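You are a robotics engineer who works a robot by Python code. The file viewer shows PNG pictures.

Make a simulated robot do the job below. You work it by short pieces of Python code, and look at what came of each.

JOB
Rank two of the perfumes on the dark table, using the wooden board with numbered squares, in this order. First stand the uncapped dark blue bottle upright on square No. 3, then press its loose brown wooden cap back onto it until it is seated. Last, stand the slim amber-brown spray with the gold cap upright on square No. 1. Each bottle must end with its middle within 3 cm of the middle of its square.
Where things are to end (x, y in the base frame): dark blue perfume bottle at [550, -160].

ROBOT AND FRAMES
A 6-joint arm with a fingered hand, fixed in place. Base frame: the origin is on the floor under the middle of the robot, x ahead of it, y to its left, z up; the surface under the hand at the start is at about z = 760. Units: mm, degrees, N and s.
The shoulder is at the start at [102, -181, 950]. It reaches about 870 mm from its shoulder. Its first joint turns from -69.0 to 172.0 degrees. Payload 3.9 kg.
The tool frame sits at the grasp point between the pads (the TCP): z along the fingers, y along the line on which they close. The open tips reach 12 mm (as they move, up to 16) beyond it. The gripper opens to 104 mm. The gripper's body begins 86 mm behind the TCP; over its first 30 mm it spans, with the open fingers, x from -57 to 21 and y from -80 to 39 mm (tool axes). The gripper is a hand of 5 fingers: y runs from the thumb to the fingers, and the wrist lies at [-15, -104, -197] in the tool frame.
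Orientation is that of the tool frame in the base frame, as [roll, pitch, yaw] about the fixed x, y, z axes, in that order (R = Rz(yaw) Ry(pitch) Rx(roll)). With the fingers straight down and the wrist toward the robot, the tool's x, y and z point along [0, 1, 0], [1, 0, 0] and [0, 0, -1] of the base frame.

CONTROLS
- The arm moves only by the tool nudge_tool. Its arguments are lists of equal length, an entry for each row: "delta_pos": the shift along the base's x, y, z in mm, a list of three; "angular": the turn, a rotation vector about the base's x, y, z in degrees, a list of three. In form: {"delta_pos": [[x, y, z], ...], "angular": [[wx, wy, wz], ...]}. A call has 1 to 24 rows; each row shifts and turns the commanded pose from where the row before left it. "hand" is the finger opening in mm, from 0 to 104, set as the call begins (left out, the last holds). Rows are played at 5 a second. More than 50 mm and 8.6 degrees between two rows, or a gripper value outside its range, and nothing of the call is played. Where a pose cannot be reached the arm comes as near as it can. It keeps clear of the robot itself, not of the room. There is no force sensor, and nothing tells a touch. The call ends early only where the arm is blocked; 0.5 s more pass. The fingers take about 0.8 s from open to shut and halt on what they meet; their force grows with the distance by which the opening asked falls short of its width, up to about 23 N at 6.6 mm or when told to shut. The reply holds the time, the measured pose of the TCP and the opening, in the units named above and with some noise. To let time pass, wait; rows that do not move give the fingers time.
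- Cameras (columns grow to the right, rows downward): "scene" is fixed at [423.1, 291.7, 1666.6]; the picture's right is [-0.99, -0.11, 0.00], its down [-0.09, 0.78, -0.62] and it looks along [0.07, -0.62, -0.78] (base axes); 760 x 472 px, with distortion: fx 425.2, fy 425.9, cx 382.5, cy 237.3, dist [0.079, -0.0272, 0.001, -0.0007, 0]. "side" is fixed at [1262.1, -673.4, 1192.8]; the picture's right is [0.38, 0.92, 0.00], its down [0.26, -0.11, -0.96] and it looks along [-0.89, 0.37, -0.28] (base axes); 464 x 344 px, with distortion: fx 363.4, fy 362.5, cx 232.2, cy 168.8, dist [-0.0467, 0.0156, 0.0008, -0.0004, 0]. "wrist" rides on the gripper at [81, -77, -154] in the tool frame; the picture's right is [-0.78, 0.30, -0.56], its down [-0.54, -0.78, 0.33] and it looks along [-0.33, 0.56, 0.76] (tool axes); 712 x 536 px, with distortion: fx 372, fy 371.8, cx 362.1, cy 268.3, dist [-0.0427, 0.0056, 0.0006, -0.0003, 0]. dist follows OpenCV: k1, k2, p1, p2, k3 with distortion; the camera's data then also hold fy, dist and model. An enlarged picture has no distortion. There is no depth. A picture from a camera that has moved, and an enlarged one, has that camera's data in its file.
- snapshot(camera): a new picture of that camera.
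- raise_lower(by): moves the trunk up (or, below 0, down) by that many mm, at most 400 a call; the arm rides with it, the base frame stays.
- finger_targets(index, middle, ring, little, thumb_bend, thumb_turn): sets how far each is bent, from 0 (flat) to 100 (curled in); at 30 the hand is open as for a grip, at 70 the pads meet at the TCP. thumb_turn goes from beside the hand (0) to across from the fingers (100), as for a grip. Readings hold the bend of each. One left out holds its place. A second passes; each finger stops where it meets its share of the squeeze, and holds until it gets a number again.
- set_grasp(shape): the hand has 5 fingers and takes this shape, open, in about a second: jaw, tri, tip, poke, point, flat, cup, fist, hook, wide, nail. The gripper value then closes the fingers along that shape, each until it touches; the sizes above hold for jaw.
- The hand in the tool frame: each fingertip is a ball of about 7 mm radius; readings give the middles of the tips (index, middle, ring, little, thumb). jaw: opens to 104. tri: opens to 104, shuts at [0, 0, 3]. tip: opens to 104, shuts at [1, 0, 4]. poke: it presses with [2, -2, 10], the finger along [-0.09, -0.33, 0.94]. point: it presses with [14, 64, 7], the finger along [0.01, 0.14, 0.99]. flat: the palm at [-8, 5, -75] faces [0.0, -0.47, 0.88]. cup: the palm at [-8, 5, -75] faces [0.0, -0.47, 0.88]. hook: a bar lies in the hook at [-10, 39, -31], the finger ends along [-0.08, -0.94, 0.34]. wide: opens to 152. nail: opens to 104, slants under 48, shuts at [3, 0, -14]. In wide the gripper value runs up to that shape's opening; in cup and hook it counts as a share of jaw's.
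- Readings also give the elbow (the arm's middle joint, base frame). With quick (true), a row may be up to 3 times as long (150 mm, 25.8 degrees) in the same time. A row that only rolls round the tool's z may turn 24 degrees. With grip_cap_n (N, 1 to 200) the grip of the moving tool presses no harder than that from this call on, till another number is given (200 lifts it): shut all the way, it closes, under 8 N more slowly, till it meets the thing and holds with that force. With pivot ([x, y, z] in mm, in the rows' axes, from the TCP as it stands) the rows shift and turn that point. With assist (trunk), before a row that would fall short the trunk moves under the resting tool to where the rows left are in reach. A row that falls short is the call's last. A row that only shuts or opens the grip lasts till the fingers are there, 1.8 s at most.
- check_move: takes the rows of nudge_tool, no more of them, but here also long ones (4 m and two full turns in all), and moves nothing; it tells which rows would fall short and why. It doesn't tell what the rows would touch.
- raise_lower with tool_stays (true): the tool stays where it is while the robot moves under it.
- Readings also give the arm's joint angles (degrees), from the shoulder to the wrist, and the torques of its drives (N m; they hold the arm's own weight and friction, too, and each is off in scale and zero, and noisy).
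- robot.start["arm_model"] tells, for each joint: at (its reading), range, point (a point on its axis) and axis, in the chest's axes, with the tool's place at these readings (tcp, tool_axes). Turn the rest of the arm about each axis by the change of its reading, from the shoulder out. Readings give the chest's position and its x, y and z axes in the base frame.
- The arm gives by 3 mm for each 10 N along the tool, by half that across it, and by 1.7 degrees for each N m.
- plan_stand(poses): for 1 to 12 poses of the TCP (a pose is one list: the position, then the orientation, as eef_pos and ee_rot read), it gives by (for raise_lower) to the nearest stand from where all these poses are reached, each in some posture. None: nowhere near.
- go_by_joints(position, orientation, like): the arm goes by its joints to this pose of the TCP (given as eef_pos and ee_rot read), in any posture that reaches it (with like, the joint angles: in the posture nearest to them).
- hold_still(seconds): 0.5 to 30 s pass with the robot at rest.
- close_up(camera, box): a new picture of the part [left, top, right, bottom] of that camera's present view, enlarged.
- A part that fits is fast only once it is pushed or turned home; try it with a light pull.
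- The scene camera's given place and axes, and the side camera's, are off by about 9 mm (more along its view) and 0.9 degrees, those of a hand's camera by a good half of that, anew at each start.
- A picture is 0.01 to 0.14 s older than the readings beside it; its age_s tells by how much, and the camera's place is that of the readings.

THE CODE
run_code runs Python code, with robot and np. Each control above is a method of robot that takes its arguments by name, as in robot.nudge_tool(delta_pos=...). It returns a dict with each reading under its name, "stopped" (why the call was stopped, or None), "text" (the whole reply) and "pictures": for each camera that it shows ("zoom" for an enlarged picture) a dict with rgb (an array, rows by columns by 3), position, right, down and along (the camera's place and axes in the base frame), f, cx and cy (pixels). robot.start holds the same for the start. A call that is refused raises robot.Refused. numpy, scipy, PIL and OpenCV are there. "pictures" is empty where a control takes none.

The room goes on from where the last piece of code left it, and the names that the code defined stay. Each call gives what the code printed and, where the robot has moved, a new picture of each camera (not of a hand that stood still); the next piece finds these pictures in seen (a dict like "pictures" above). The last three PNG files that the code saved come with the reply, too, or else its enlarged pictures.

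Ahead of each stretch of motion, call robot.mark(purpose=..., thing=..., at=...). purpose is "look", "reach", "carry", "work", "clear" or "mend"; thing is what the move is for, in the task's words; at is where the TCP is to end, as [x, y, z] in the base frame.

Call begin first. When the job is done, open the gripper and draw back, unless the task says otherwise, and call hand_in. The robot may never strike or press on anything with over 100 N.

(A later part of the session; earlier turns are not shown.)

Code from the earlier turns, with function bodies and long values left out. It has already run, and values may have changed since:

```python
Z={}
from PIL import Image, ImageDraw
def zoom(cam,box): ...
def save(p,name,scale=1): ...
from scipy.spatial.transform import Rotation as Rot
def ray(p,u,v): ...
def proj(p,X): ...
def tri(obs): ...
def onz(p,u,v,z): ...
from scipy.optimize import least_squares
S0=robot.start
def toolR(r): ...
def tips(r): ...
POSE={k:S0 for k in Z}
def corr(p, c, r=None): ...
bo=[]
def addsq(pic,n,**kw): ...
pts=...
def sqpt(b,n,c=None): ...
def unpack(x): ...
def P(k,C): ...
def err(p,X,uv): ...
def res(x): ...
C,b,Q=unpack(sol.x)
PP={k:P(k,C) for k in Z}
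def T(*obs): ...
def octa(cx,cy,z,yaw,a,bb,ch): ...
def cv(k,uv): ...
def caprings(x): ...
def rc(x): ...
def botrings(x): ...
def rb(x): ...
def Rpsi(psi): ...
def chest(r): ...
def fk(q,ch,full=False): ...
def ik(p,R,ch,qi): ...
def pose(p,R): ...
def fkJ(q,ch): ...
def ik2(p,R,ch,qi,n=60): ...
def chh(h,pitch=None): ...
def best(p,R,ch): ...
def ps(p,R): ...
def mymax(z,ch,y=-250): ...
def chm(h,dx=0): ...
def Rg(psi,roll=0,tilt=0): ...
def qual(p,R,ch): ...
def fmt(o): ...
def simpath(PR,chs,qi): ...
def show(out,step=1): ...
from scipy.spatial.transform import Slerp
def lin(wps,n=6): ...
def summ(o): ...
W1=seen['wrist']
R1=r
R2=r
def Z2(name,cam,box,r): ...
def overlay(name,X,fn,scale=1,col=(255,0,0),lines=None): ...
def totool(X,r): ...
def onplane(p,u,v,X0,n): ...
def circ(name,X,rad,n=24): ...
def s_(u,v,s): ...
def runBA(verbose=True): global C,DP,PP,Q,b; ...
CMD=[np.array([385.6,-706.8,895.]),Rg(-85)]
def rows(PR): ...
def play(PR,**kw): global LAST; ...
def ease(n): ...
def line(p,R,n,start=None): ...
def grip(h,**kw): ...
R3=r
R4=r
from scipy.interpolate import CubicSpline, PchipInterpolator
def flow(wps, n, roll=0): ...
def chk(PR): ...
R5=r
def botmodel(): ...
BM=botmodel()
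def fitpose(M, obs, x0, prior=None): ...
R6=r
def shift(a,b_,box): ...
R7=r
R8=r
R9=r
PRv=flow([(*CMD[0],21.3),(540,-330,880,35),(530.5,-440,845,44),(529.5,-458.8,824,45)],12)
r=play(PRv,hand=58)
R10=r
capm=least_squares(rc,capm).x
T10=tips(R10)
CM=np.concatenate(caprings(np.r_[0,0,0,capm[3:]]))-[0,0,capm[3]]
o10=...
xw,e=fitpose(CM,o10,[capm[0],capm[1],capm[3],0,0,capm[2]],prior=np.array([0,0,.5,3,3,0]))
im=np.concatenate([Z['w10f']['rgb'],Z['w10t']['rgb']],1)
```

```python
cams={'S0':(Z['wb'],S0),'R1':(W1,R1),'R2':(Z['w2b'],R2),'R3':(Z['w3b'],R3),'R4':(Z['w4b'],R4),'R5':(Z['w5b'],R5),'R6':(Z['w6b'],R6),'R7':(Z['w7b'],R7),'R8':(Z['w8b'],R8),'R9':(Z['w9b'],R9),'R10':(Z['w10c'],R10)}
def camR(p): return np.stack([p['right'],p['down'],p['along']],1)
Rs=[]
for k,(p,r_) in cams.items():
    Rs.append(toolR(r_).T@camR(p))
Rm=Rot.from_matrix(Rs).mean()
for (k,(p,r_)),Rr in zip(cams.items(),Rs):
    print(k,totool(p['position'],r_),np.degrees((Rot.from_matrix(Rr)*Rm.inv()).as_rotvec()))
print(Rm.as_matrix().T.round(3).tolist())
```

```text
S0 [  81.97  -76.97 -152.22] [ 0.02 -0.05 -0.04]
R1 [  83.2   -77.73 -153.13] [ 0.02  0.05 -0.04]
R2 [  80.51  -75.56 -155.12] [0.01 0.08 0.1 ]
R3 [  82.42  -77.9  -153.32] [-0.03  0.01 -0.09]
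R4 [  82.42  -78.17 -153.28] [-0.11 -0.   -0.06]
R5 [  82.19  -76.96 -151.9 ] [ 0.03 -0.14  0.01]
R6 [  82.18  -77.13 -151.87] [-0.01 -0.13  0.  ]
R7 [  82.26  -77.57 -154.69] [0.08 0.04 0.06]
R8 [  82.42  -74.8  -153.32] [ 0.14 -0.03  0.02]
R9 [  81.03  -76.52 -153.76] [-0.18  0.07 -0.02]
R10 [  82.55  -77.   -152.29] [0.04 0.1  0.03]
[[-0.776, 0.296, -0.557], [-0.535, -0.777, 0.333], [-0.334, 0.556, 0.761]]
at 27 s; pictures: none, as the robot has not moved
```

```python
CAMP=np.array([81.,-77,-154]);CAMR=Rm.as_matrix()
def prior_pose(k):
    r_=POSE[k];p=Z[k]
    Rc=Rot.from_matrix(camR(p)@CAMR.T);Rr=Rot.from_matrix(toolR(r_))
    R=Rot.concatenate([Rc,Rr]).mean().as_matrix()
    return (np.array(r_['eef_pos'])+p['position']-R@CAMP)/2,R
PRI={}
def tk(k): return POSE[k]['time_s']
def setpri():
    for k in Z:
        if k[0]=='w' and tk(k) not in PRI: PRI[tk(k)]=prior_pose(k)
def toolpose(t,D):
    p,R=PRI[t]
    if t in D: return p+D[t][:3],Rot.from_rotvec(np.radians(D[t][3:])).as_matrix()@R
    return p,R
def PK(k,C,D):
    if k[0]!='w': return corr(Z[k],C[k[0]])
    p,R=toolpose(tk(k),D);q=dict(Z[k])
    M=R@Rot.from_rotvec(np.radians(C['w'][3:])).as_matrix()@CAMR
    q['position']=p+R@(CAMP+C['w'][:3]);q['right'],q['down'],q['along']=M.T
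    return q
F0=S0['fingertips'];F2=R2['fingertips'];F10=R10['fingertips']
kt=[('sb',F0[4],(578,240),1.5),('sb',F0[0],(84,222),1.5),('dH',F0[0],(295,283),1.5),('dH',F0[1],(254,292),1.5),('dH',F0[2],(211,283),1.5),
 ('d2h',F2[0],s_(343,452,2.5),1.2),('d2h',F2[4],s_(706,384,2.5),1.2),
 ('w2f',F2[0],s_(248,318,1.3),1.),('w2f',F2[1],s_(463,487,1.3),1.),('w2t',F2[4],s_(300,440,1.3),1.2),
 ('w10f',F10[0],(183,254),.9),('w10f',F10[1],(366,372),.9),('w10t',F10[4],(1005-712,250),1.2),
 ('s10c',F10[4],(461,172),1.),('s10c',F10[0],(291,302),1.),('d10c',F10[4],(139,104),1.),('d10c',F10[1],(282,143),1.)]
def cp(i,j):
    pass
# cap corner points seen in the close wrist view
pts['cA']=[('sc',*cv('sc',(597,702))),('wc',*cv('wc',(200,318))),('w10c',213,193)]
pts['cB']=[('sc',*cv('sc',(925,500))),('wc',*cv('wc',(337,738))),('w10c',143,362)]
pts['cC']=[('sc',*cv('sc',(852,882))),('wc',*cv('wc',(147,858))),('w10c',56,407)]
pts['cD']=[('sc',*cv('sc',(122,438))),('wc',*cv('wc',(694,59))),('w10c',430,260)]
pts['cE']=[('wc',*cv('wc',(1013,580))),('w10c',411,515),('dc',*cv('dc',(165,358)))]
def runBA(verbose=True):
    global C,b,Q,PP,DP
    setpri()
    names=list(pts);used=set(k for k,*_ in bo)|set(o[0] for n in pts for o in pts[n])|set(k for k,*_ in kt)
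    ts=sorted(set(tk(k) for k in used if k[0]=='w')|set(tk(k) for k,*_ in kt))
    def un(x):
        C={'s':x[0:6],'d':x[6:12],'w':x[12:18]};n=26+3*len(names)
        return C,x[18:26],{m:x[26+3*i:29+3*i] for i,m in enumerate(names)},{t:x[n+6*i:n+6*i+6] for i,t in enumerate(ts)}
    def res(x):
        C,b,Q,D=un(x);o=[]
        PPk={k:PK(k,C,D) for k in used}
        for k,s in(('s',1),('d',1),('w',.55)):o+=list(C[k][:3]/(7*s))+list(C[k][3:]/(.6*s))
        for t in D:o+=list(D[t][:3]/.6)+list(D[t][3:]/.08)
        for k,n,c,uv in bo:o+=list(err(PPk[k],sqpt(b,n,c),uv)/0.9)
        for n in names:
            for k,u,v in pts[n]:o+=list(err(PPk[k],Q[n],(u,v))/0.45)
        for k,X,uv,s in kt:
            p,R=toolpose(tk(k),D);o+=list(err(PPk[k],R@np.array(X)+p,uv)/s)
        return np.array(o)
    x0=np.r_[C['s'],C['d'],C['w'],b,np.concatenate([tri([(PK(k,C,{}),u,v) for k,u,v in pts[n]])[0] for n in names]),np.zeros(6*len(ts))]
    sol=least_squares(res,x0,loss='soft_l1',max_nfev=25)
    C,b,Q,DP=un(sol.x);PP={k:PK(k,C,DP) for k in Z}
    if verbose:
        print(C,b,DP,sep='\n');print({k:Q[k] for k in('nozzle','cap','amber','noz2')});print('rms',np.sqrt(np.mean(sol.fun**2)),sol.fun[-2*len(kt):])
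        print('sq3',sqpt(b,3),'sq1',sqpt(b,1))
def Z2(name,cam,box,r):
    Z[name]=zoom(cam,box);POSE[name]=r;setpri();PP[name]=PK(name,C,DP);return PP[name]
runBA()
capm=least_squares(rc,capm).x;print(capm)
print(toolpose(R10['time_s'],DP)[0],CMD[0],toolpose(R9['time_s'],DP)[0],toolpose(R2['time_s'],DP)[0])
```

```text
{'s': array([-4.06,  0.21,  6.37,  0.44,  0.48, -0.45]), 'd': array([-14.2 ,   6.14,  -6.87,  -0.19,  -0.39,  -0.21]), 'w': array([ 2.14, -4.04,  6.06,  0.15, -0.03, -0.07])}
[ 550.31 -156.5   772.62  -45.03   79.21   64.73   93.98   94.89]
{0.0: array([-0.52, -0.35,  0.23, -0.02,  0.01,  0.03]), 9.3: array([ 0.62,  0.14, -0.2 , -0.  , -0.01, -0.01]), 23.9: array([ 0.7 ,  0.07, -0.25, -0.  ,  0.  , -0.02]), 27.4: array([-0.59,  0.07,  0.23,  0.  ,  0.  , -0.  ])}
{'nozzle': array([ 384.8 , -705.82,  850.94]), 'cap': array([ 529.55, -459.31,  797.33]), 'amber': array([ 659.14, -208.67,  861.19]), 'noz2': array([ 550.52, -155.87,  862.89])}
rms 0.694611474643123 [-0.09 -0.09  0.28 -0.44  0.32 -0.1   0.29 -0.9   0.03  0.44 -0.69  0.1
  0.38 -0.14 -0.48 -0.1  -0.12 -0.24  0.23 -0.25 -0.02  0.32  0.04  0.3
  0.45  0.77 -0.64  0.08 -0.1  -0.63  0.2   0.5   0.39  0.6 ]
sq3 [ 550.31 -156.5   772.62] sq1 [683.29 -23.66 772.62]
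[ 529.69 -459.29  -45.03  760.07  786.43  793.22  797.57   14.75   18.82
   15.      0.42]
[ 528.49 -457.67  823.62] [ 529.5 -458.8  824. ] [ 550.22 -188.54  896.87] [ 385.46 -706.56  895.12]
at 27 s; pictures: none, as the robot has not moved
```

```python
r=play(line([531.5,-458.5,792.0],Rg(45),4),hand=50);R11=r
Z2('w11c','wrist',[320,250,460,400],R11)
Z2('d11c','side',[165,215,225,270],R11)
Z2('s11c','scene',[340,195,400,240],R11)
p,R=toolpose(R11['time_s'],DP);print(p)
T11=np.array(R11['fingertips'])@R.T+p;print(T11)
overlay('d11c',T11[[0,1,4]],'a.png',2.4,lines=[circ('d11c',T11[i],7) for i in (1,4)])
overlay('w11c',np.r_[T11[[0,1,4]],caprings(capm)[2]],'b.png',1.3,lines=[circ('w11c',T11[i],7) for i in (0,1)])
overlay('s11c',T11[[0,1,4]],'c.png',1.3,lines=[circ('s11c',T11[i],7) for i in (0,4)])
```

```text
stopped None t 28.7 pos [531.3, -459.0, 791.3] cmd [ 531.5 -458.5  792. ] rot [-180.0, 0.1, 135.0] gap 49.2 q [40.9, 33.1, 0.0, 43.4, 60.0, -75.5, -73.7] trunk [-364.0, 93.0]
[ 530.89 -458.61  791.32]
[[ 547.45 -430.62  788.02]
 [ 559.75 -442.08  787.93]
 [ 543.59 -481.22  846.24]
 [ 550.94 -489.56  853.05]
 [ 507.41 -482.23  788.52]]
at 29 s; pictures: scene, wrist, side, a.png, b.png, c.png
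```

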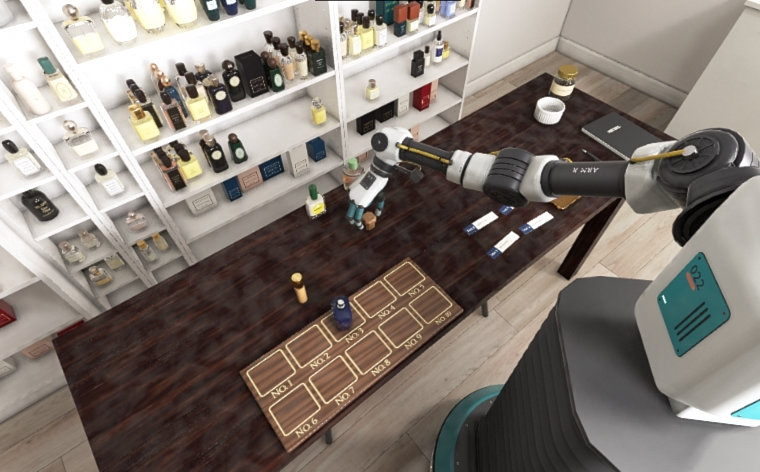

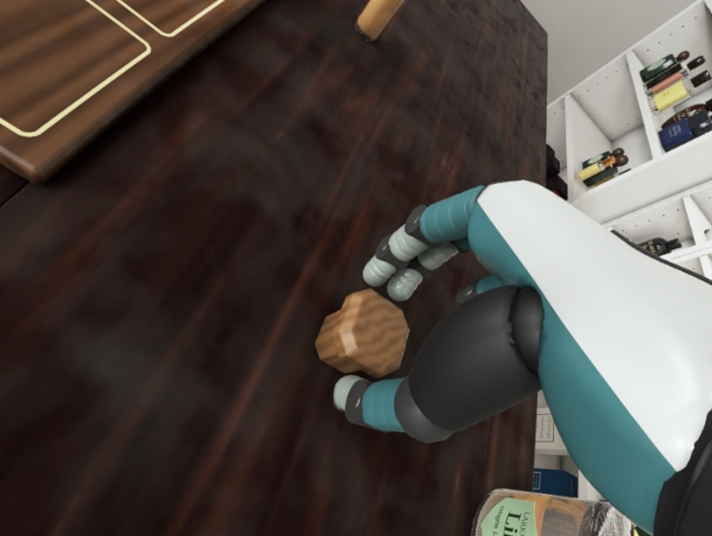

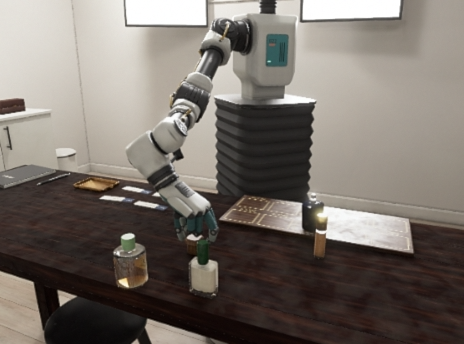

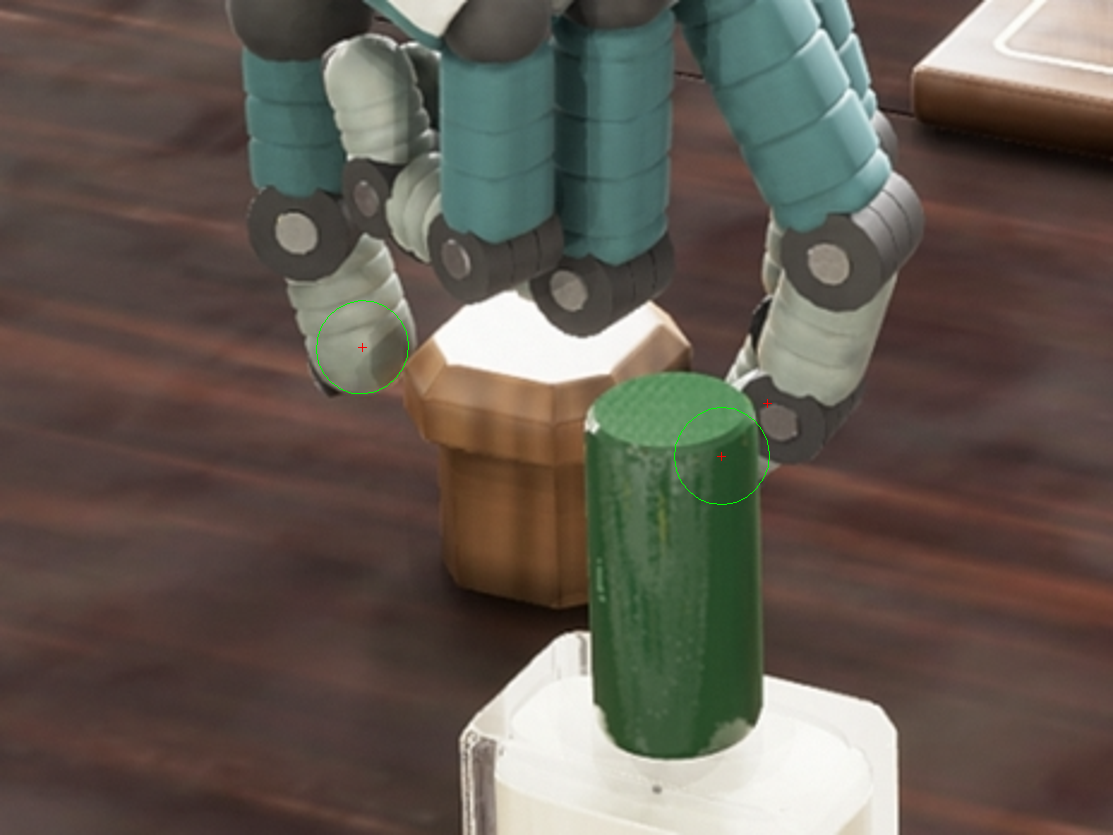

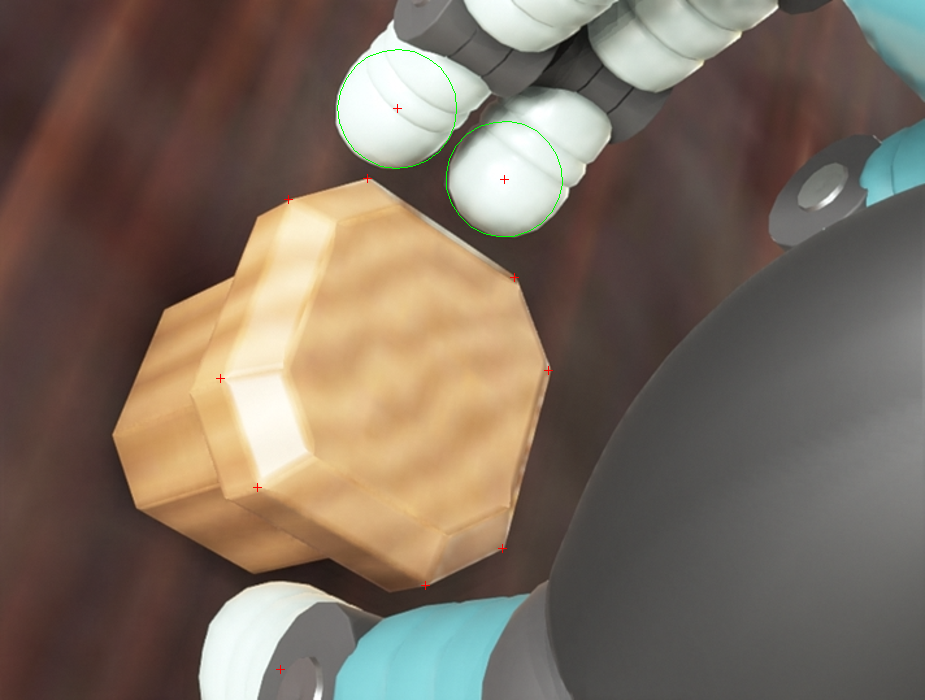

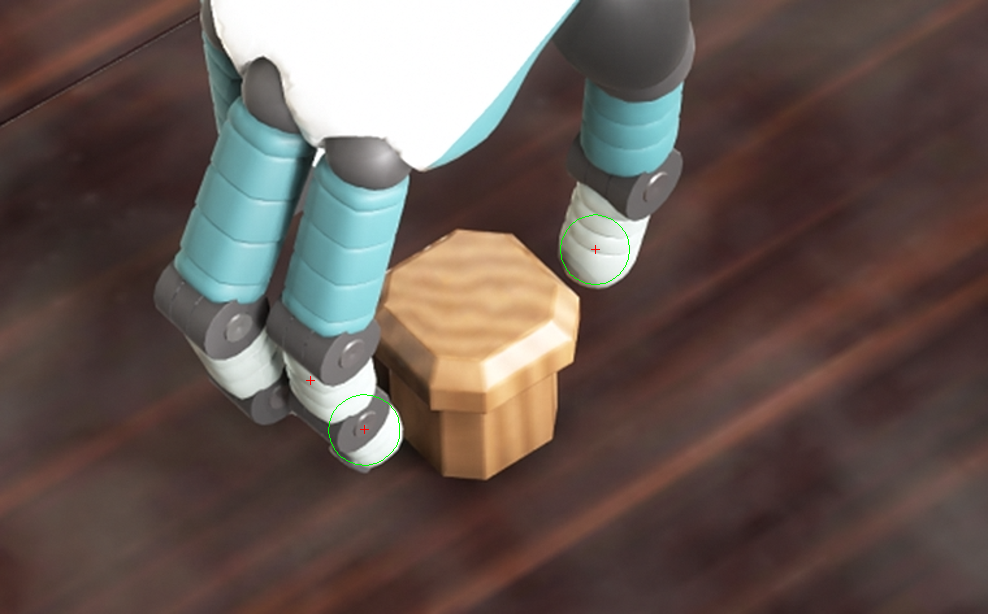

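```python
r=grip(0,grip_cap_n=14);R12=r;print(r['fingertips'],r['bend'])
Z2('w12c','wrist',[320,250,460,400],R12)
Z2('d12c','side',[165,215,225,270],R12)
Z2('s12c','scene',[340,195,400,240],R12)
overlay('d12c',None,'a.png',2.4,lines=caprings(capm)[1:3])
overlay('w12c',np.r_[caprings(capm)[0],caprings(capm)[2]],'b.png',1.3)
overlay('s12c',np.r_[caprings(capm)[0],caprings(capm)[2]],'c.png',1.3)
```

```text
stopped None t 30.1 pos [531.5, -458.9, 791.5] cmd [ 531.5 -458.5  792. ] rot [-180.0, 0.2, 135.0] gap 28.1 q [40.9, 33.1, 0.0, 43.4, 60.0, -75.5, -73.7] trunk [-364.0, 93.0]
[[8.9, 18.6, 4.6], [-8.9, 18.0, 2.9], [-24.9, -6.5, -57.4], [-36.5, -8.6, -63.2], [-0.4, -21.6, 2.3]] [61.0, 62.0, 96.0, 97.0, 57.0, 100.0]
at 30 s; pictures: scene, wrist, side, a.png, b.png, c.png
```

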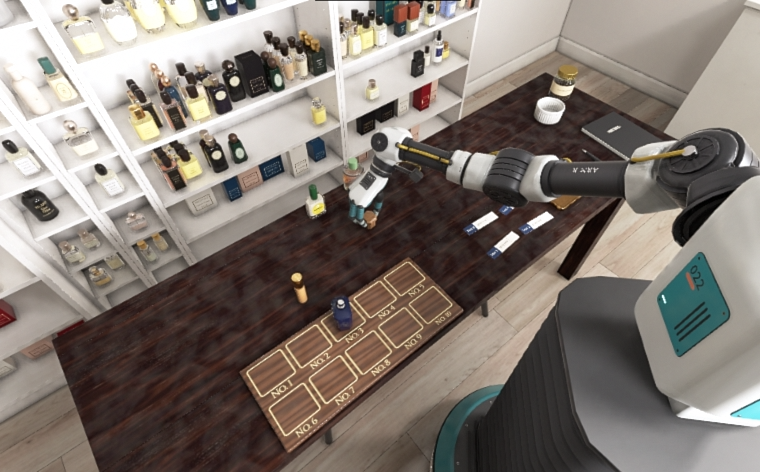

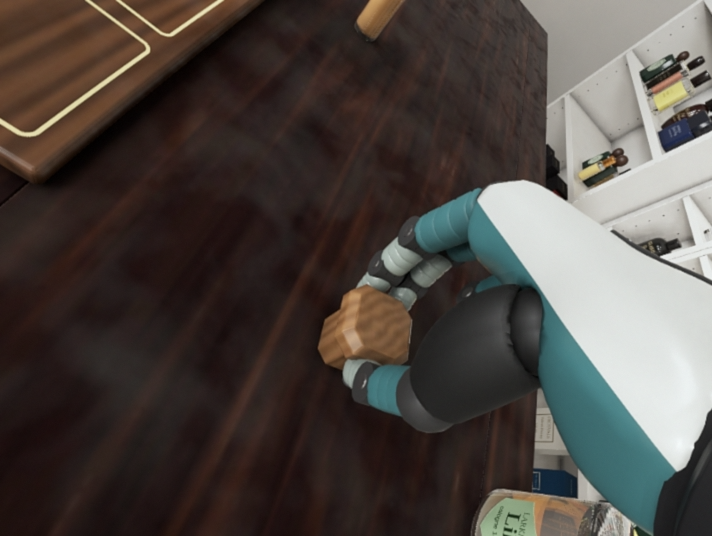

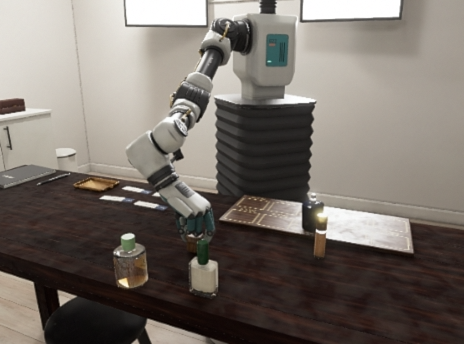

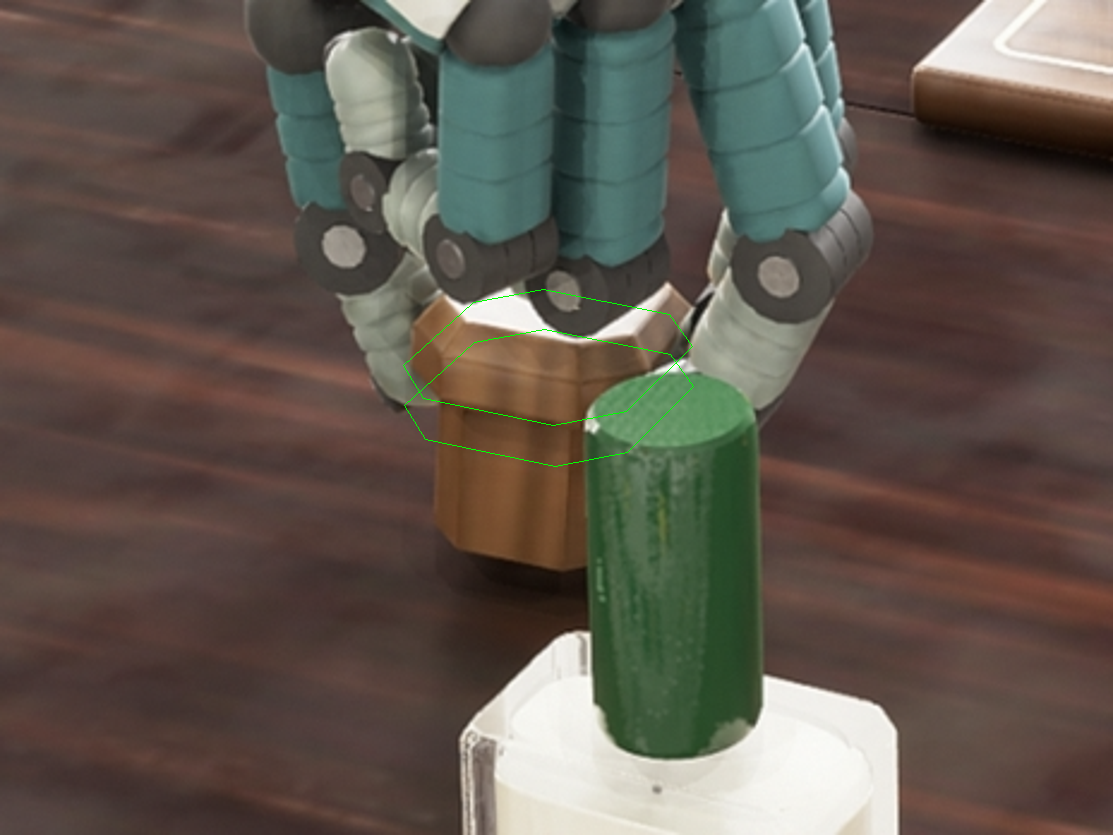

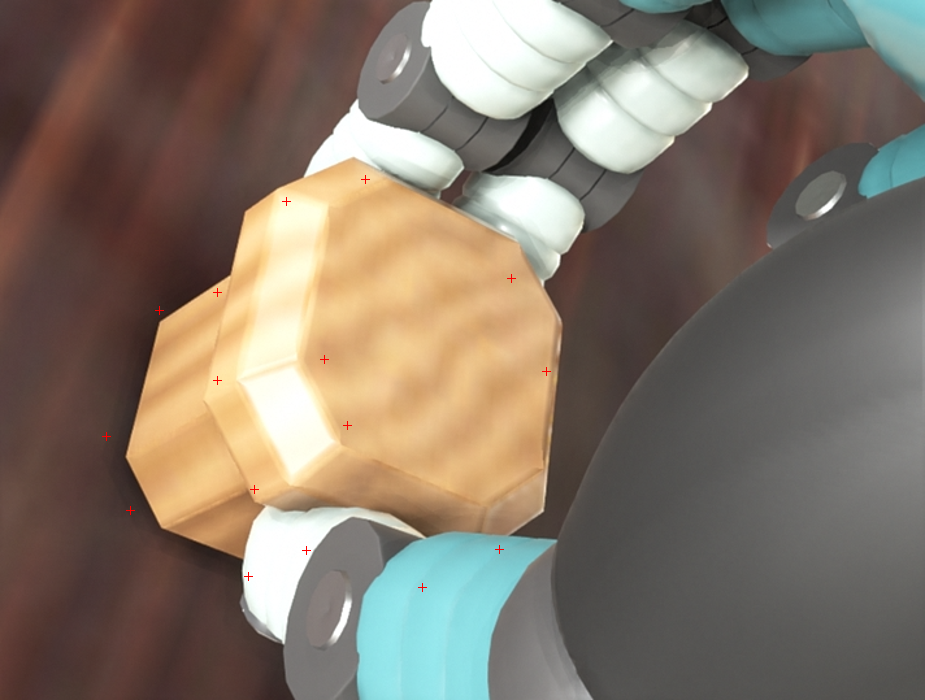

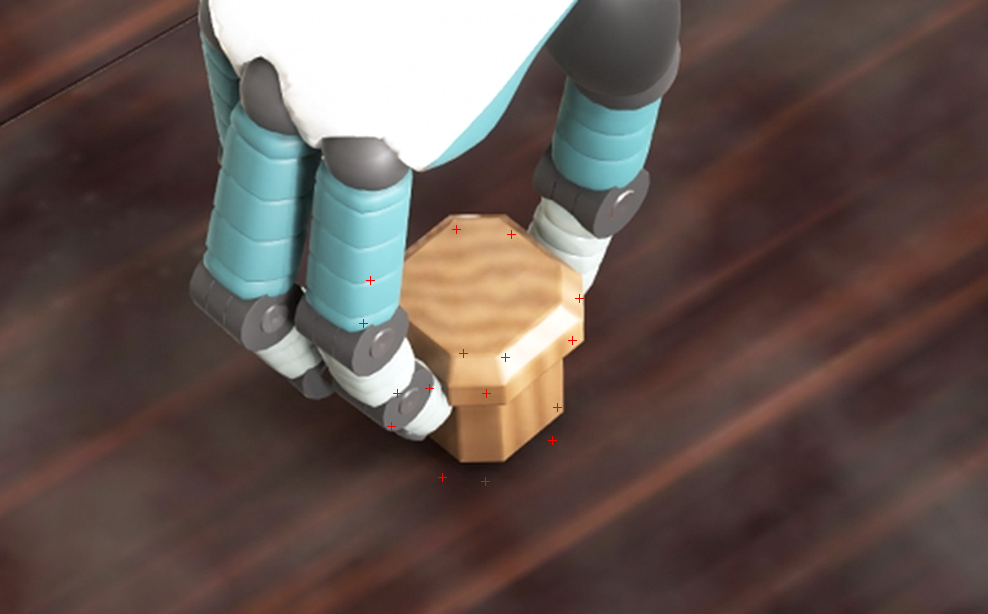

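```python
CM=np.concatenate(caprings(np.r_[0,0,0,capm[3:]]))-[0,0,capm[3]]
def fitcap(obs,x0):
    # obs: (pic,ring,u,v)
    def f(x):
        X=Rot.from_rotvec(np.radians([x[3],x[4],0])).apply(Rot.from_euler('z',x[5],degrees=True).apply(CM))+x[:3];o=[]
        for k,ring,u,v in obs:
            Y=X[8*ring:8*ring+8];d=proj(PP[k],Y)-[u,v];j=np.argmin((d**2).sum(1))
            o+=list(d[j]*((Y[j]-PP[k]['position'])@PP[k]['along'])/PP[k]['f'])
        return np.array(o)
    s=least_squares(f,np.array(x0,float));x=s.x
    R=Rot.from_rotvec(np.radians([x[3],x[4],0]))*Rot.from_euler('z',x[5],degrees=True)
    print('cap',x,'rms %.2f'%np.sqrt(np.mean(s.fun**2)),'axis deg',R.apply([0,0,57.3])[:2])
    return x[:3],R
def ob(k,s,d): return [(k,ring,*s_(u,v,s)) for ring,l in d.items() for u,v in l]
ow=ob('w12c',1.3,{0:[(160,322),(126,457),(162,527)],1:[(245,212),(204,400),(256,503)],2:[(277,190),(353,157),(238,380),(291,485),(562,322),(543,513)],3:[(298,360),(340,442),(482,505),(542,468),(329,206)]})
os_=ob('s12c',1.3,{0:[(461,461),(504,461),(563,412)],1:[(449,404),(505,404),(584,339)],2:[(449,387),(505,387),(583,280)]})
od=ob('d12c',2.4,{0:[(436,523),(455,548),(564,571)],1:[(563,426),(437,401)],3:[(578,338),(481,322),(637,321)],2:[(411,334)]})
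pc,Rc=fitcap(ow+os_+od,[530,-459,766,0,0,-38])
pw,Rw=fitcap(ow,[*pc,0,0,-38])
pf,Rf_=fitcap(os_+od,[*pc,0,0,-38])
p,R=toolpose(R12['time_s'],DP);print('tool',p,'cap base in tool',(pc-p)@R,(pw-p)@R)
X=Rc.apply(CM)+pc
rings=[X[8*i:8*i+8] for i in range(4)]
overlay('d12c',None,'a.png',2.4,lines=rings);overlay('w12c',None,'b.png',1.3,lines=rings)
```

```text
cap [ 528.37 -460.11  765.87   -4.59    0.24  -37.96] rms 0.54 axis deg [0.24 4.59]
cap [ 528.92 -460.15  765.15   -4.76    0.45  -38.14] rms 0.13 axis deg [0.45 4.75]
cap [ 528.44 -460.29  765.65   -4.66   -0.32  -37.71] rms 0.71 axis deg [-0.32  4.66]
tool [ 531.15 -458.57  791.52] cap base in tool [ 0.93 -3.05 25.64] [ 0.51 -2.7  26.36]
at 30 s; pictures: a.png, b.png
```

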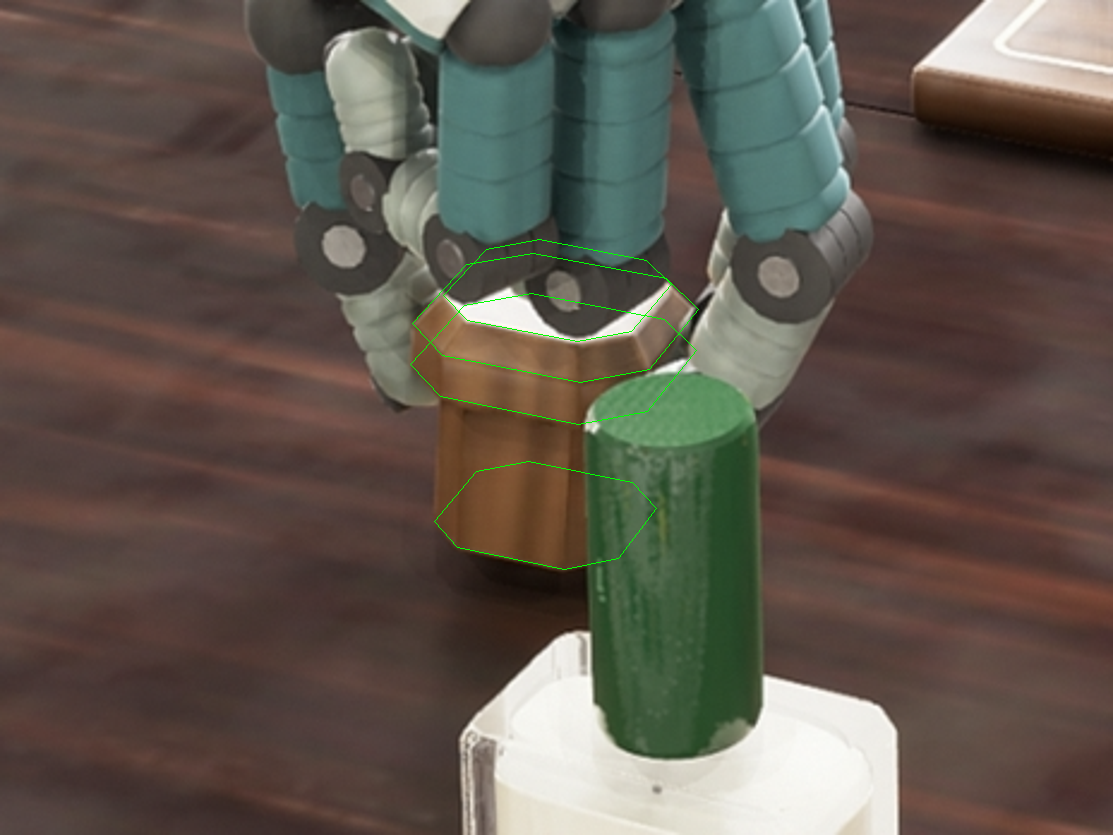

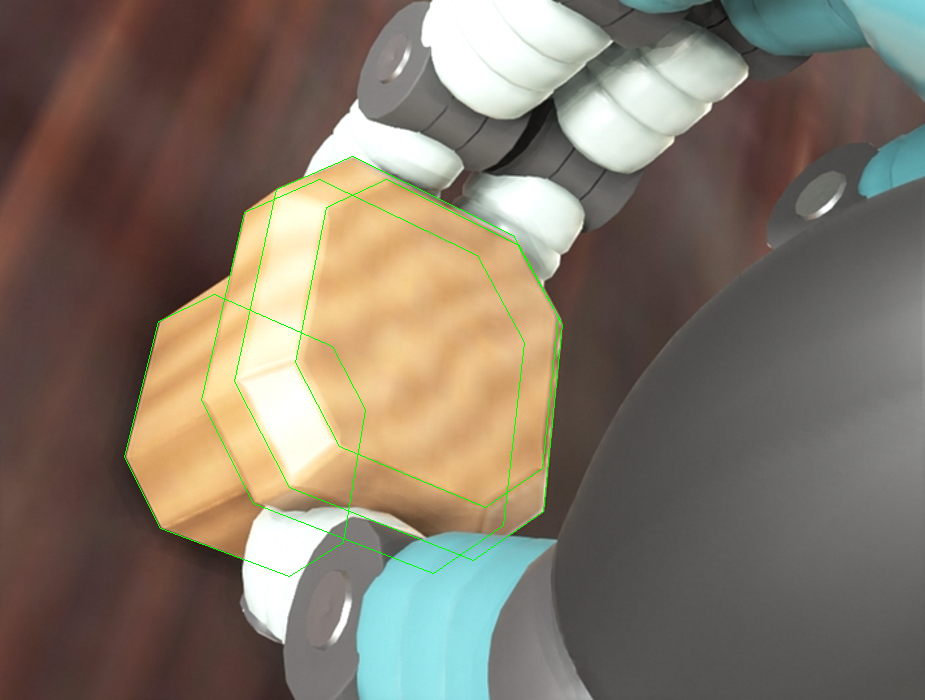

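```python
o9=[(k,None,u,v) for n in ('n2A','n2B','n2C','n2D','n2E','n2F','n2G') for k,u,v in pts[n]]+[(k,16,u,v) for k,u,v in pts['noz2']]
x9,e=fitpose(BM,o9,[550.5,-156,772.5,0,0,111]);print(x9,e)
NOZ=Q['noz2'].copy();byaw=x9[5]
p12,Rt12=toolpose(R12['time_s'],DP)
capT_p=(pc-p12)@Rt12;capT_R=Rot.from_matrix(Rt12).inv()*Rc
def toolfor(base,capT_p,capT_R,yaw):
    R=Rot.from_euler('z',yaw,degrees=True)*capT_R.inv()
    return np.array(base)-R.apply(capT_p),R
pt,Rt_=toolfor([NOZ[0],NOZ[1],NOZ[2]+10],capT_p,capT_R,byaw-180);print(pt,Rt_.as_euler('xyz',degrees=True))
def flowR(wps,Rend,n,a=0.15,bb=0.9):
    PR=flow([(*w,0) for w in wps],n) if False else None
    W=np.array(wps,float);s=np.r_[0,np.cumsum(np.linalg.norm(np.diff(W,axis=0),axis=1))];f=PchipInterpolator(s,W)
    v=np.minimum(np.minimum(np.arange(n)+.7,np.arange(n)[::-1]+.4)/3.,1);t=np.cumsum(v)/v.sum()
    sl=Slerp([0,1],Rot.concatenate([CMD[1],Rend]));u=np.clip((t-a)/(bb-a),0,1);u=u*u*(3-2*u)
    PR=[(f(ti*s[-1]),sl(ui)) for ti,ui in zip(t,u)]
    dp,an=rows(PR);print('max step',np.linalg.norm(dp,axis=1).max().round(1),np.linalg.norm(an,axis=1).max().round(1))
    return PR
PRk=flowR([CMD[0],CMD[0]+[0.5,4,35],(540,-340,890),(pt[0]-2,pt[1]-45,pt[2]+10),pt],Rt_,16,a=.08)
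chk(PRk)
robot.mark(purpose='carry',thing='brown wooden cap',at=[float(v) for v in pt])
r=play(PRk);R13=r
Z2('w13c','wrist',[300,255,450,395],R13)
Z2('d13c','side',[290,170,340,220],R13)
Z2('s13c','scene',[312,280,368,330],R13)
```

```text
[ 550.13 -155.73  771.89    0.48    0.05  109.84] 0.30350120696736077
[ 552.51 -157.74  898.59] [176.59  -2.98 102.88]
max step 31.5 4.5
every row is in reach
fingertips at the last pose, as now bent (base frame): [[569.0, -144.0, 896.0], [572.0, -162.0, 896.0], [549.0, -187.0, 953.0], [550.0, -198.0, 959.0], [531.0, -162.0, 895.0]]
maxerr 0.0 minsv 32 margin 16 [ 23.  -7. 100.   4. -82. -11.]
stopped None t 33.7 pos [551.8, -157.7, 899.9] cmd [ 552.51 -157.74  898.59] rot [176.7, -3.0, 102.7] gap 23.9 q [23.2, -6.8, 0.0, 100.2, 4.0, -83.1, -10.6] trunk [-364.0, 93.0]
at 34 s; pictures: scene, wrist, side, 291_zoom.png, 292_zoom.png, 293_zoom.png
```

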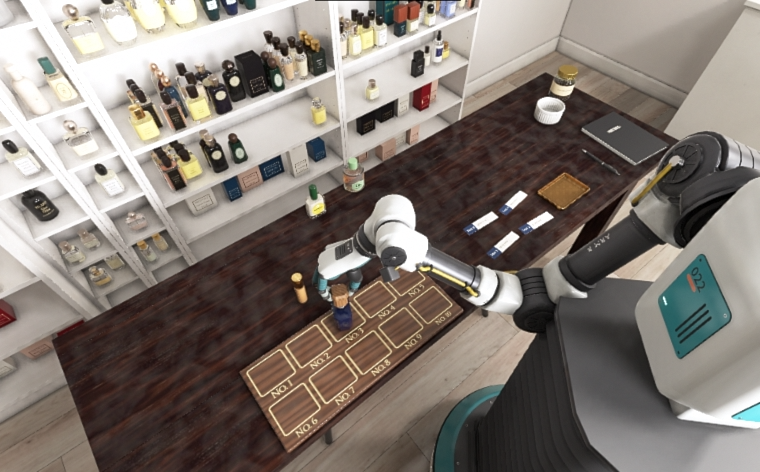

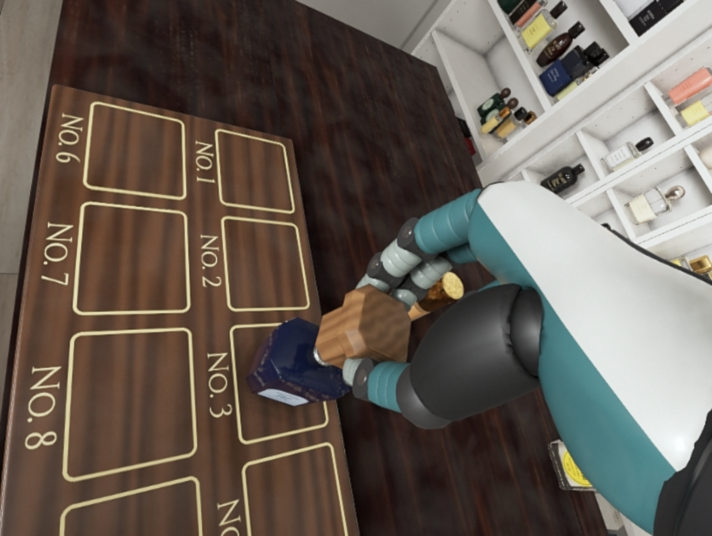

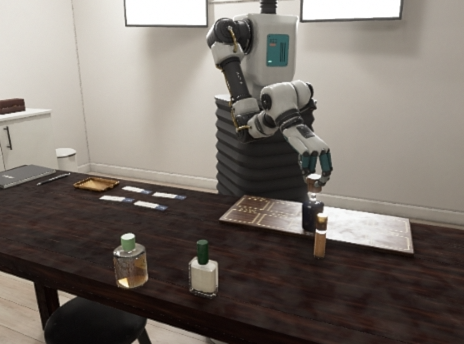

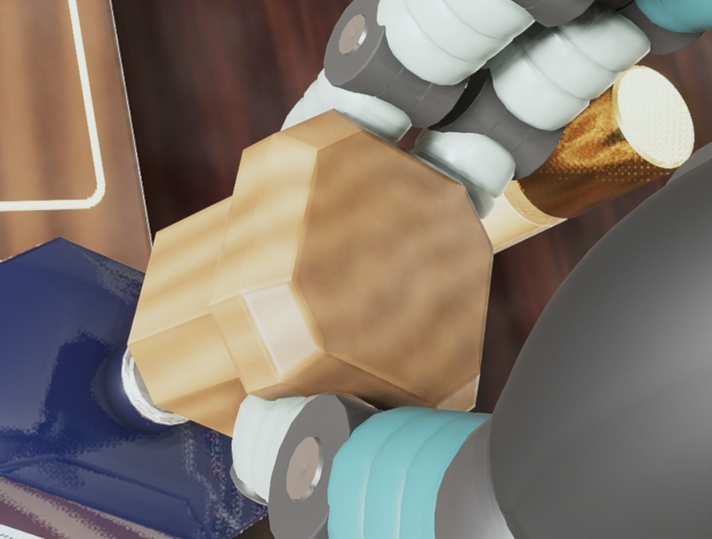

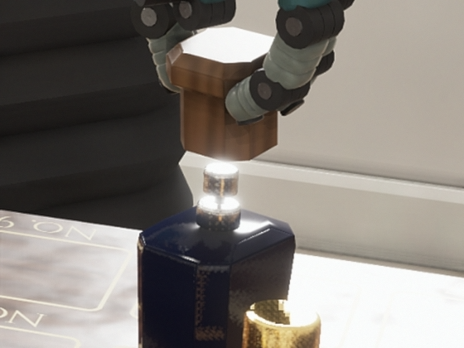

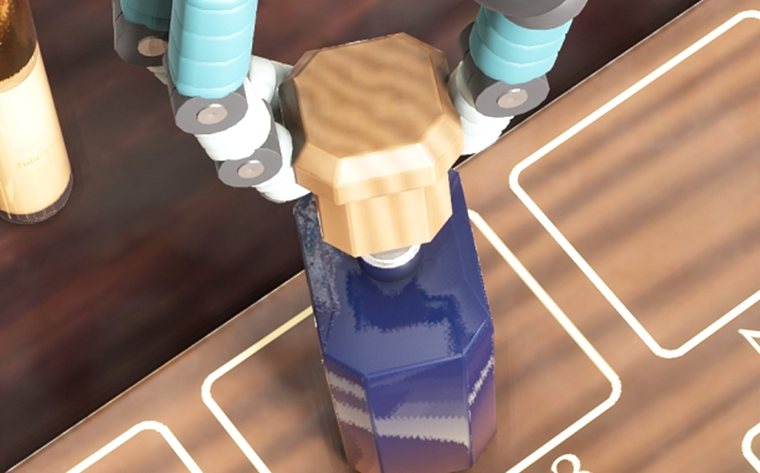

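```python
Z2('w13d','wrist',[240,270,420,410],R13)
def crop(k,box,s,fn,gamma=1.):
    im=Image.fromarray((255*(Z[k]['rgb']/255.)**gamma).astype(np.uint8)).crop(box);im=im.resize((im.width*s,im.height*s),Image.BICUBIC);im.save(fn)
crop('d13c',(130,10,330,290),4,'a.png',.7)
crop('s13c',(260,20,510,400),3,'b.png')
overlay('w13d',None,'c.png',1.6)
print(R13['fingertips'],R13['bend'])
```

```text
[[8.6, 18.0, 3.2], [-8.8, 17.5, 3.0], [-25.2, -4.4, -65.9], [-37.3, -4.8, -70.1], [-0.2, -20.6, 2.8]] [62.0, 63.0, 100.0, 100.0, 59.0, 100.0]
at 34 s; pictures: a.png, b.png, c.png
```

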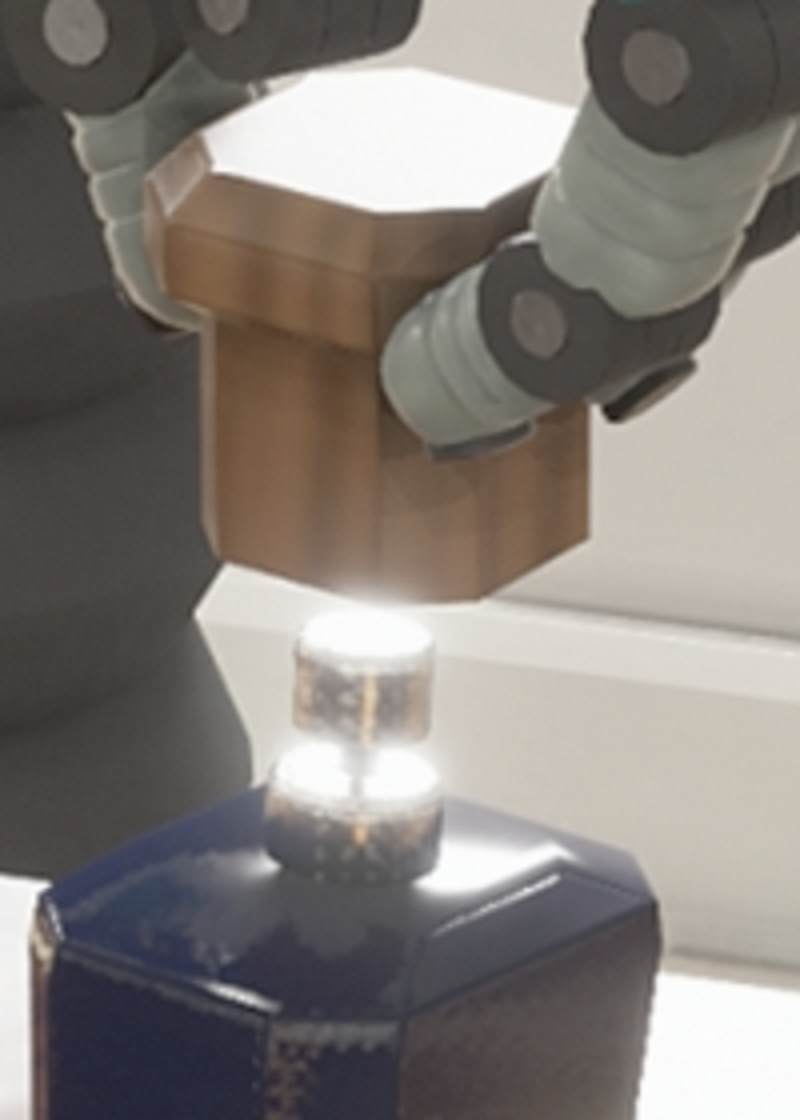

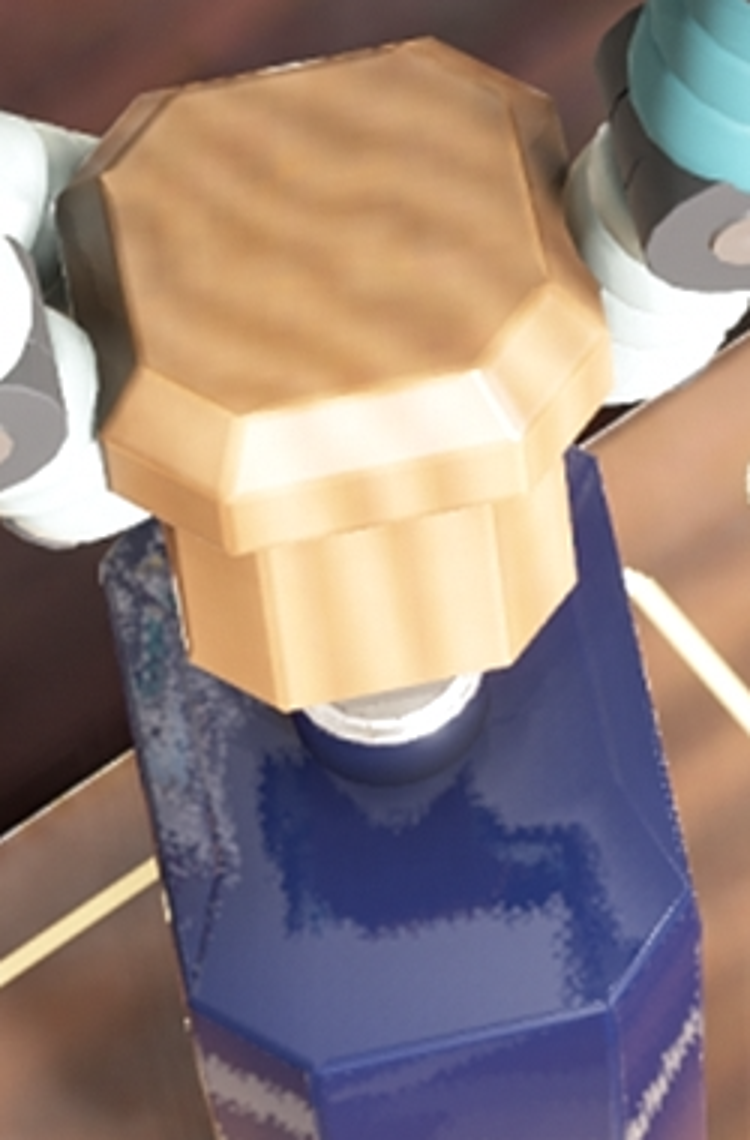

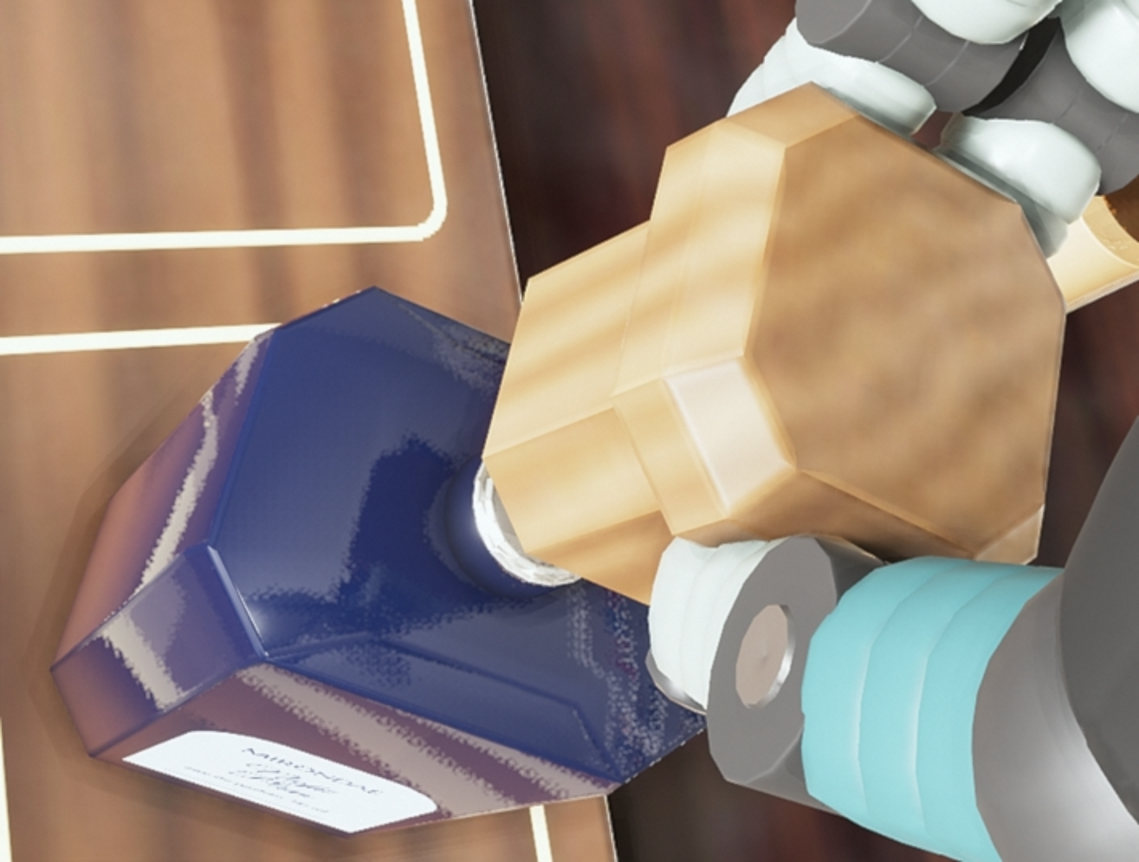

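```python
def obc(k,box,s,d): return [(k,ring,(u+.5)/s-.5+box[0],(v+.5)/s-.5+box[1]) for ring,l in d.items() for u,v in l]
od=obc('d13c',(130,10),4,{0:[(218,560),(380,603),(481,599),(589,541),(203,520)],1:[(165,293),(376,354)],2:[(166,222),(376,278),(146,181)],3:[(211,171),(377,212),(475,208),(201,131),(318,69),(410,68)]})
os_=obc('s13c',(260,20),3,{0:[(191,660),(286,712),(509,665),(577,581)],1:[(108,487),(231,556),(526,492),(611,380)],2:[(105,437),(227,498),(523,440),(607,326)],3:[(138,366),(238,416),(481,369),(550,280),(105,176)]})
ow=ob('w13d',1.6,{0:[(529,279),(484,458),(527,555)],1:[(667,148),(611,396),(671,534)],2:[(720,122),(812,82),(666,378),(728,515),(1037,561)],3:[(784,149),(744,357),(796,469),(1044,505),(856,112)]})
obw=[('w13d',None,*s_(u,v,1.6)) for u,v in ((375,287),(271,331),(211,546),(264,658),(614,787),(51,668),(92,756),(345,836))]
obs_=[(k,None,u,v) for k,_,u,v in obc('s13c',(260,20),3,{0:[(313,1070),(610,1002),(690,885),(190,996)]})]
obd=[(k,i,u,v) for k,i,u,v in obc('d13c',(130,10),4,{16:[(366,632)],17:[(356,775)]})]
XB=Rot.from_rotvec(np.radians(x9[3:])).apply(BM)+x9[:3]
def resid(obs,X):
    o=[]
    for k,i,u,v in obs:
        d=[u,v]-proj(PP[k],X);j=i if i is not None else np.argmin((d**2).sum(1))
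        o.append(d[j]*((X[j]-PP[k]['position'])@PP[k]['along'])/PP[k]['f'])
    return np.array(o)
for n,o in (('w',obw),('s',obs_),('d',obd)):
    e=resid(o,XB);print(n,e.mean(0),e.std(0))
# shift each view so that the bottle agrees
def align(k,o,X):
    e=resid(o,X).mean(0);q=dict(PP[k]);q['position']=q['position']-e[0]*q['right']-e[1]*q['down'];PP[k]=q
for k,o in (('w13d',obw),('s13c',obs_),('d13c',obd)):align(k,o,XB)
print('nozzle',XB[16])
pc,Rc=fitcap(ow+os_+od,[550,-156,873,0,0,-70])
pw,Rw=fitcap(ow,[*pc,0,0,-70])
pf,Rf_=fitcap(os_+od,[*pc,0,0,-70])
p13,Rt13=toolpose(R13['time_s'],DP);print(p13,CMD[0])
```

```text
w [ 0.45 -0.71] [0.57 0.29]
s [-0.39 -0.48] [0.35 0.08]
d [ 0.03 -1.04] [0.03 0.37]
nozzle [ 550.71 -156.05  862.74]
cap [ 550.17 -153.23  871.68    5.5     1.26  -69.93] rms 0.21 axis deg [ 1.26 -5.49]
cap [ 549.7  -153.23  872.56    5.21    1.09  -70.38] rms 0.15 axis deg [ 1.08 -5.2 ]
cap [ 550.14 -153.21  871.65    5.48    1.29  -69.83] rms 0.22 axis deg [ 1.29 -5.47]
[ 552.38 -157.14  898.81] [ 552.51 -157.74  898.59]
at 34 s; pictures: none, as the robot has not moved
```

```python
AXIS=np.array([550.55,-155.95]);ZN=862.8
def capgoal(pc,Rc,base,yaw=None):
    # new commanded pose that takes the cap from (pc,Rc) to upright at base
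    ax=Rc.apply([0,0,1]);w=np.cross(ax,[0,0,1]);D=Rot.from_rotvec(w/np.linalg.norm(w)*np.arcsin(np.linalg.norm(w)))
    return np.array(base)+D.apply(CMD[0]-pc),D*CMD[1]
pt,Rt_=capgoal(pc,Rc,[*AXIS,ZN+3.5]);print(pt,Rt_.as_euler('xyz',degrees=True))
PRl=line(pt,Rt_,4);chk(PRl+[(pt-[0,0,28],Rt_)])
r=play(PRl);R14=r
Z2('w14d','wrist',[240,270,420,410],R14)
Z2('d14c','side',[290,170,340,220],R14)
Z2('s14c','scene',[312,280,368,330],R14)
crop('d14c',(130,10,330,290),4,'a.png',.7)
crop('s14c',(260,20,510,400),3,'b.png')
overlay('w14d',None,'c.png',1.6)
```

```text
[ 552.29 -157.85  893.56] [176.58   2.67 102.88]
every row is in reach
fingertips at the last pose, as now bent (base frame): [[568.0, -145.0, 862.0], [571.0, -163.0, 864.0], [549.0, -181.0, 932.0], [551.0, -193.0, 937.0], [532.0, -162.0, 861.0]]
maxerr 0.0 minsv 98 margin 13 [ 21.  -9.  96.  -2. -75. -14.]
stopped None t 34.9 pos [551.9, -157.3, 893.7] cmd [ 552.29 -157.85  893.56] rot [176.6, 2.7, 102.9] gap 23.7 q [22.3, -10.2, 0.0, 99.6, -3.4, -80.5, -14.4] trunk [-364.0, 93.0]
at 35 s; pictures: scene, wrist, side, a.png, b.png, c.png
```

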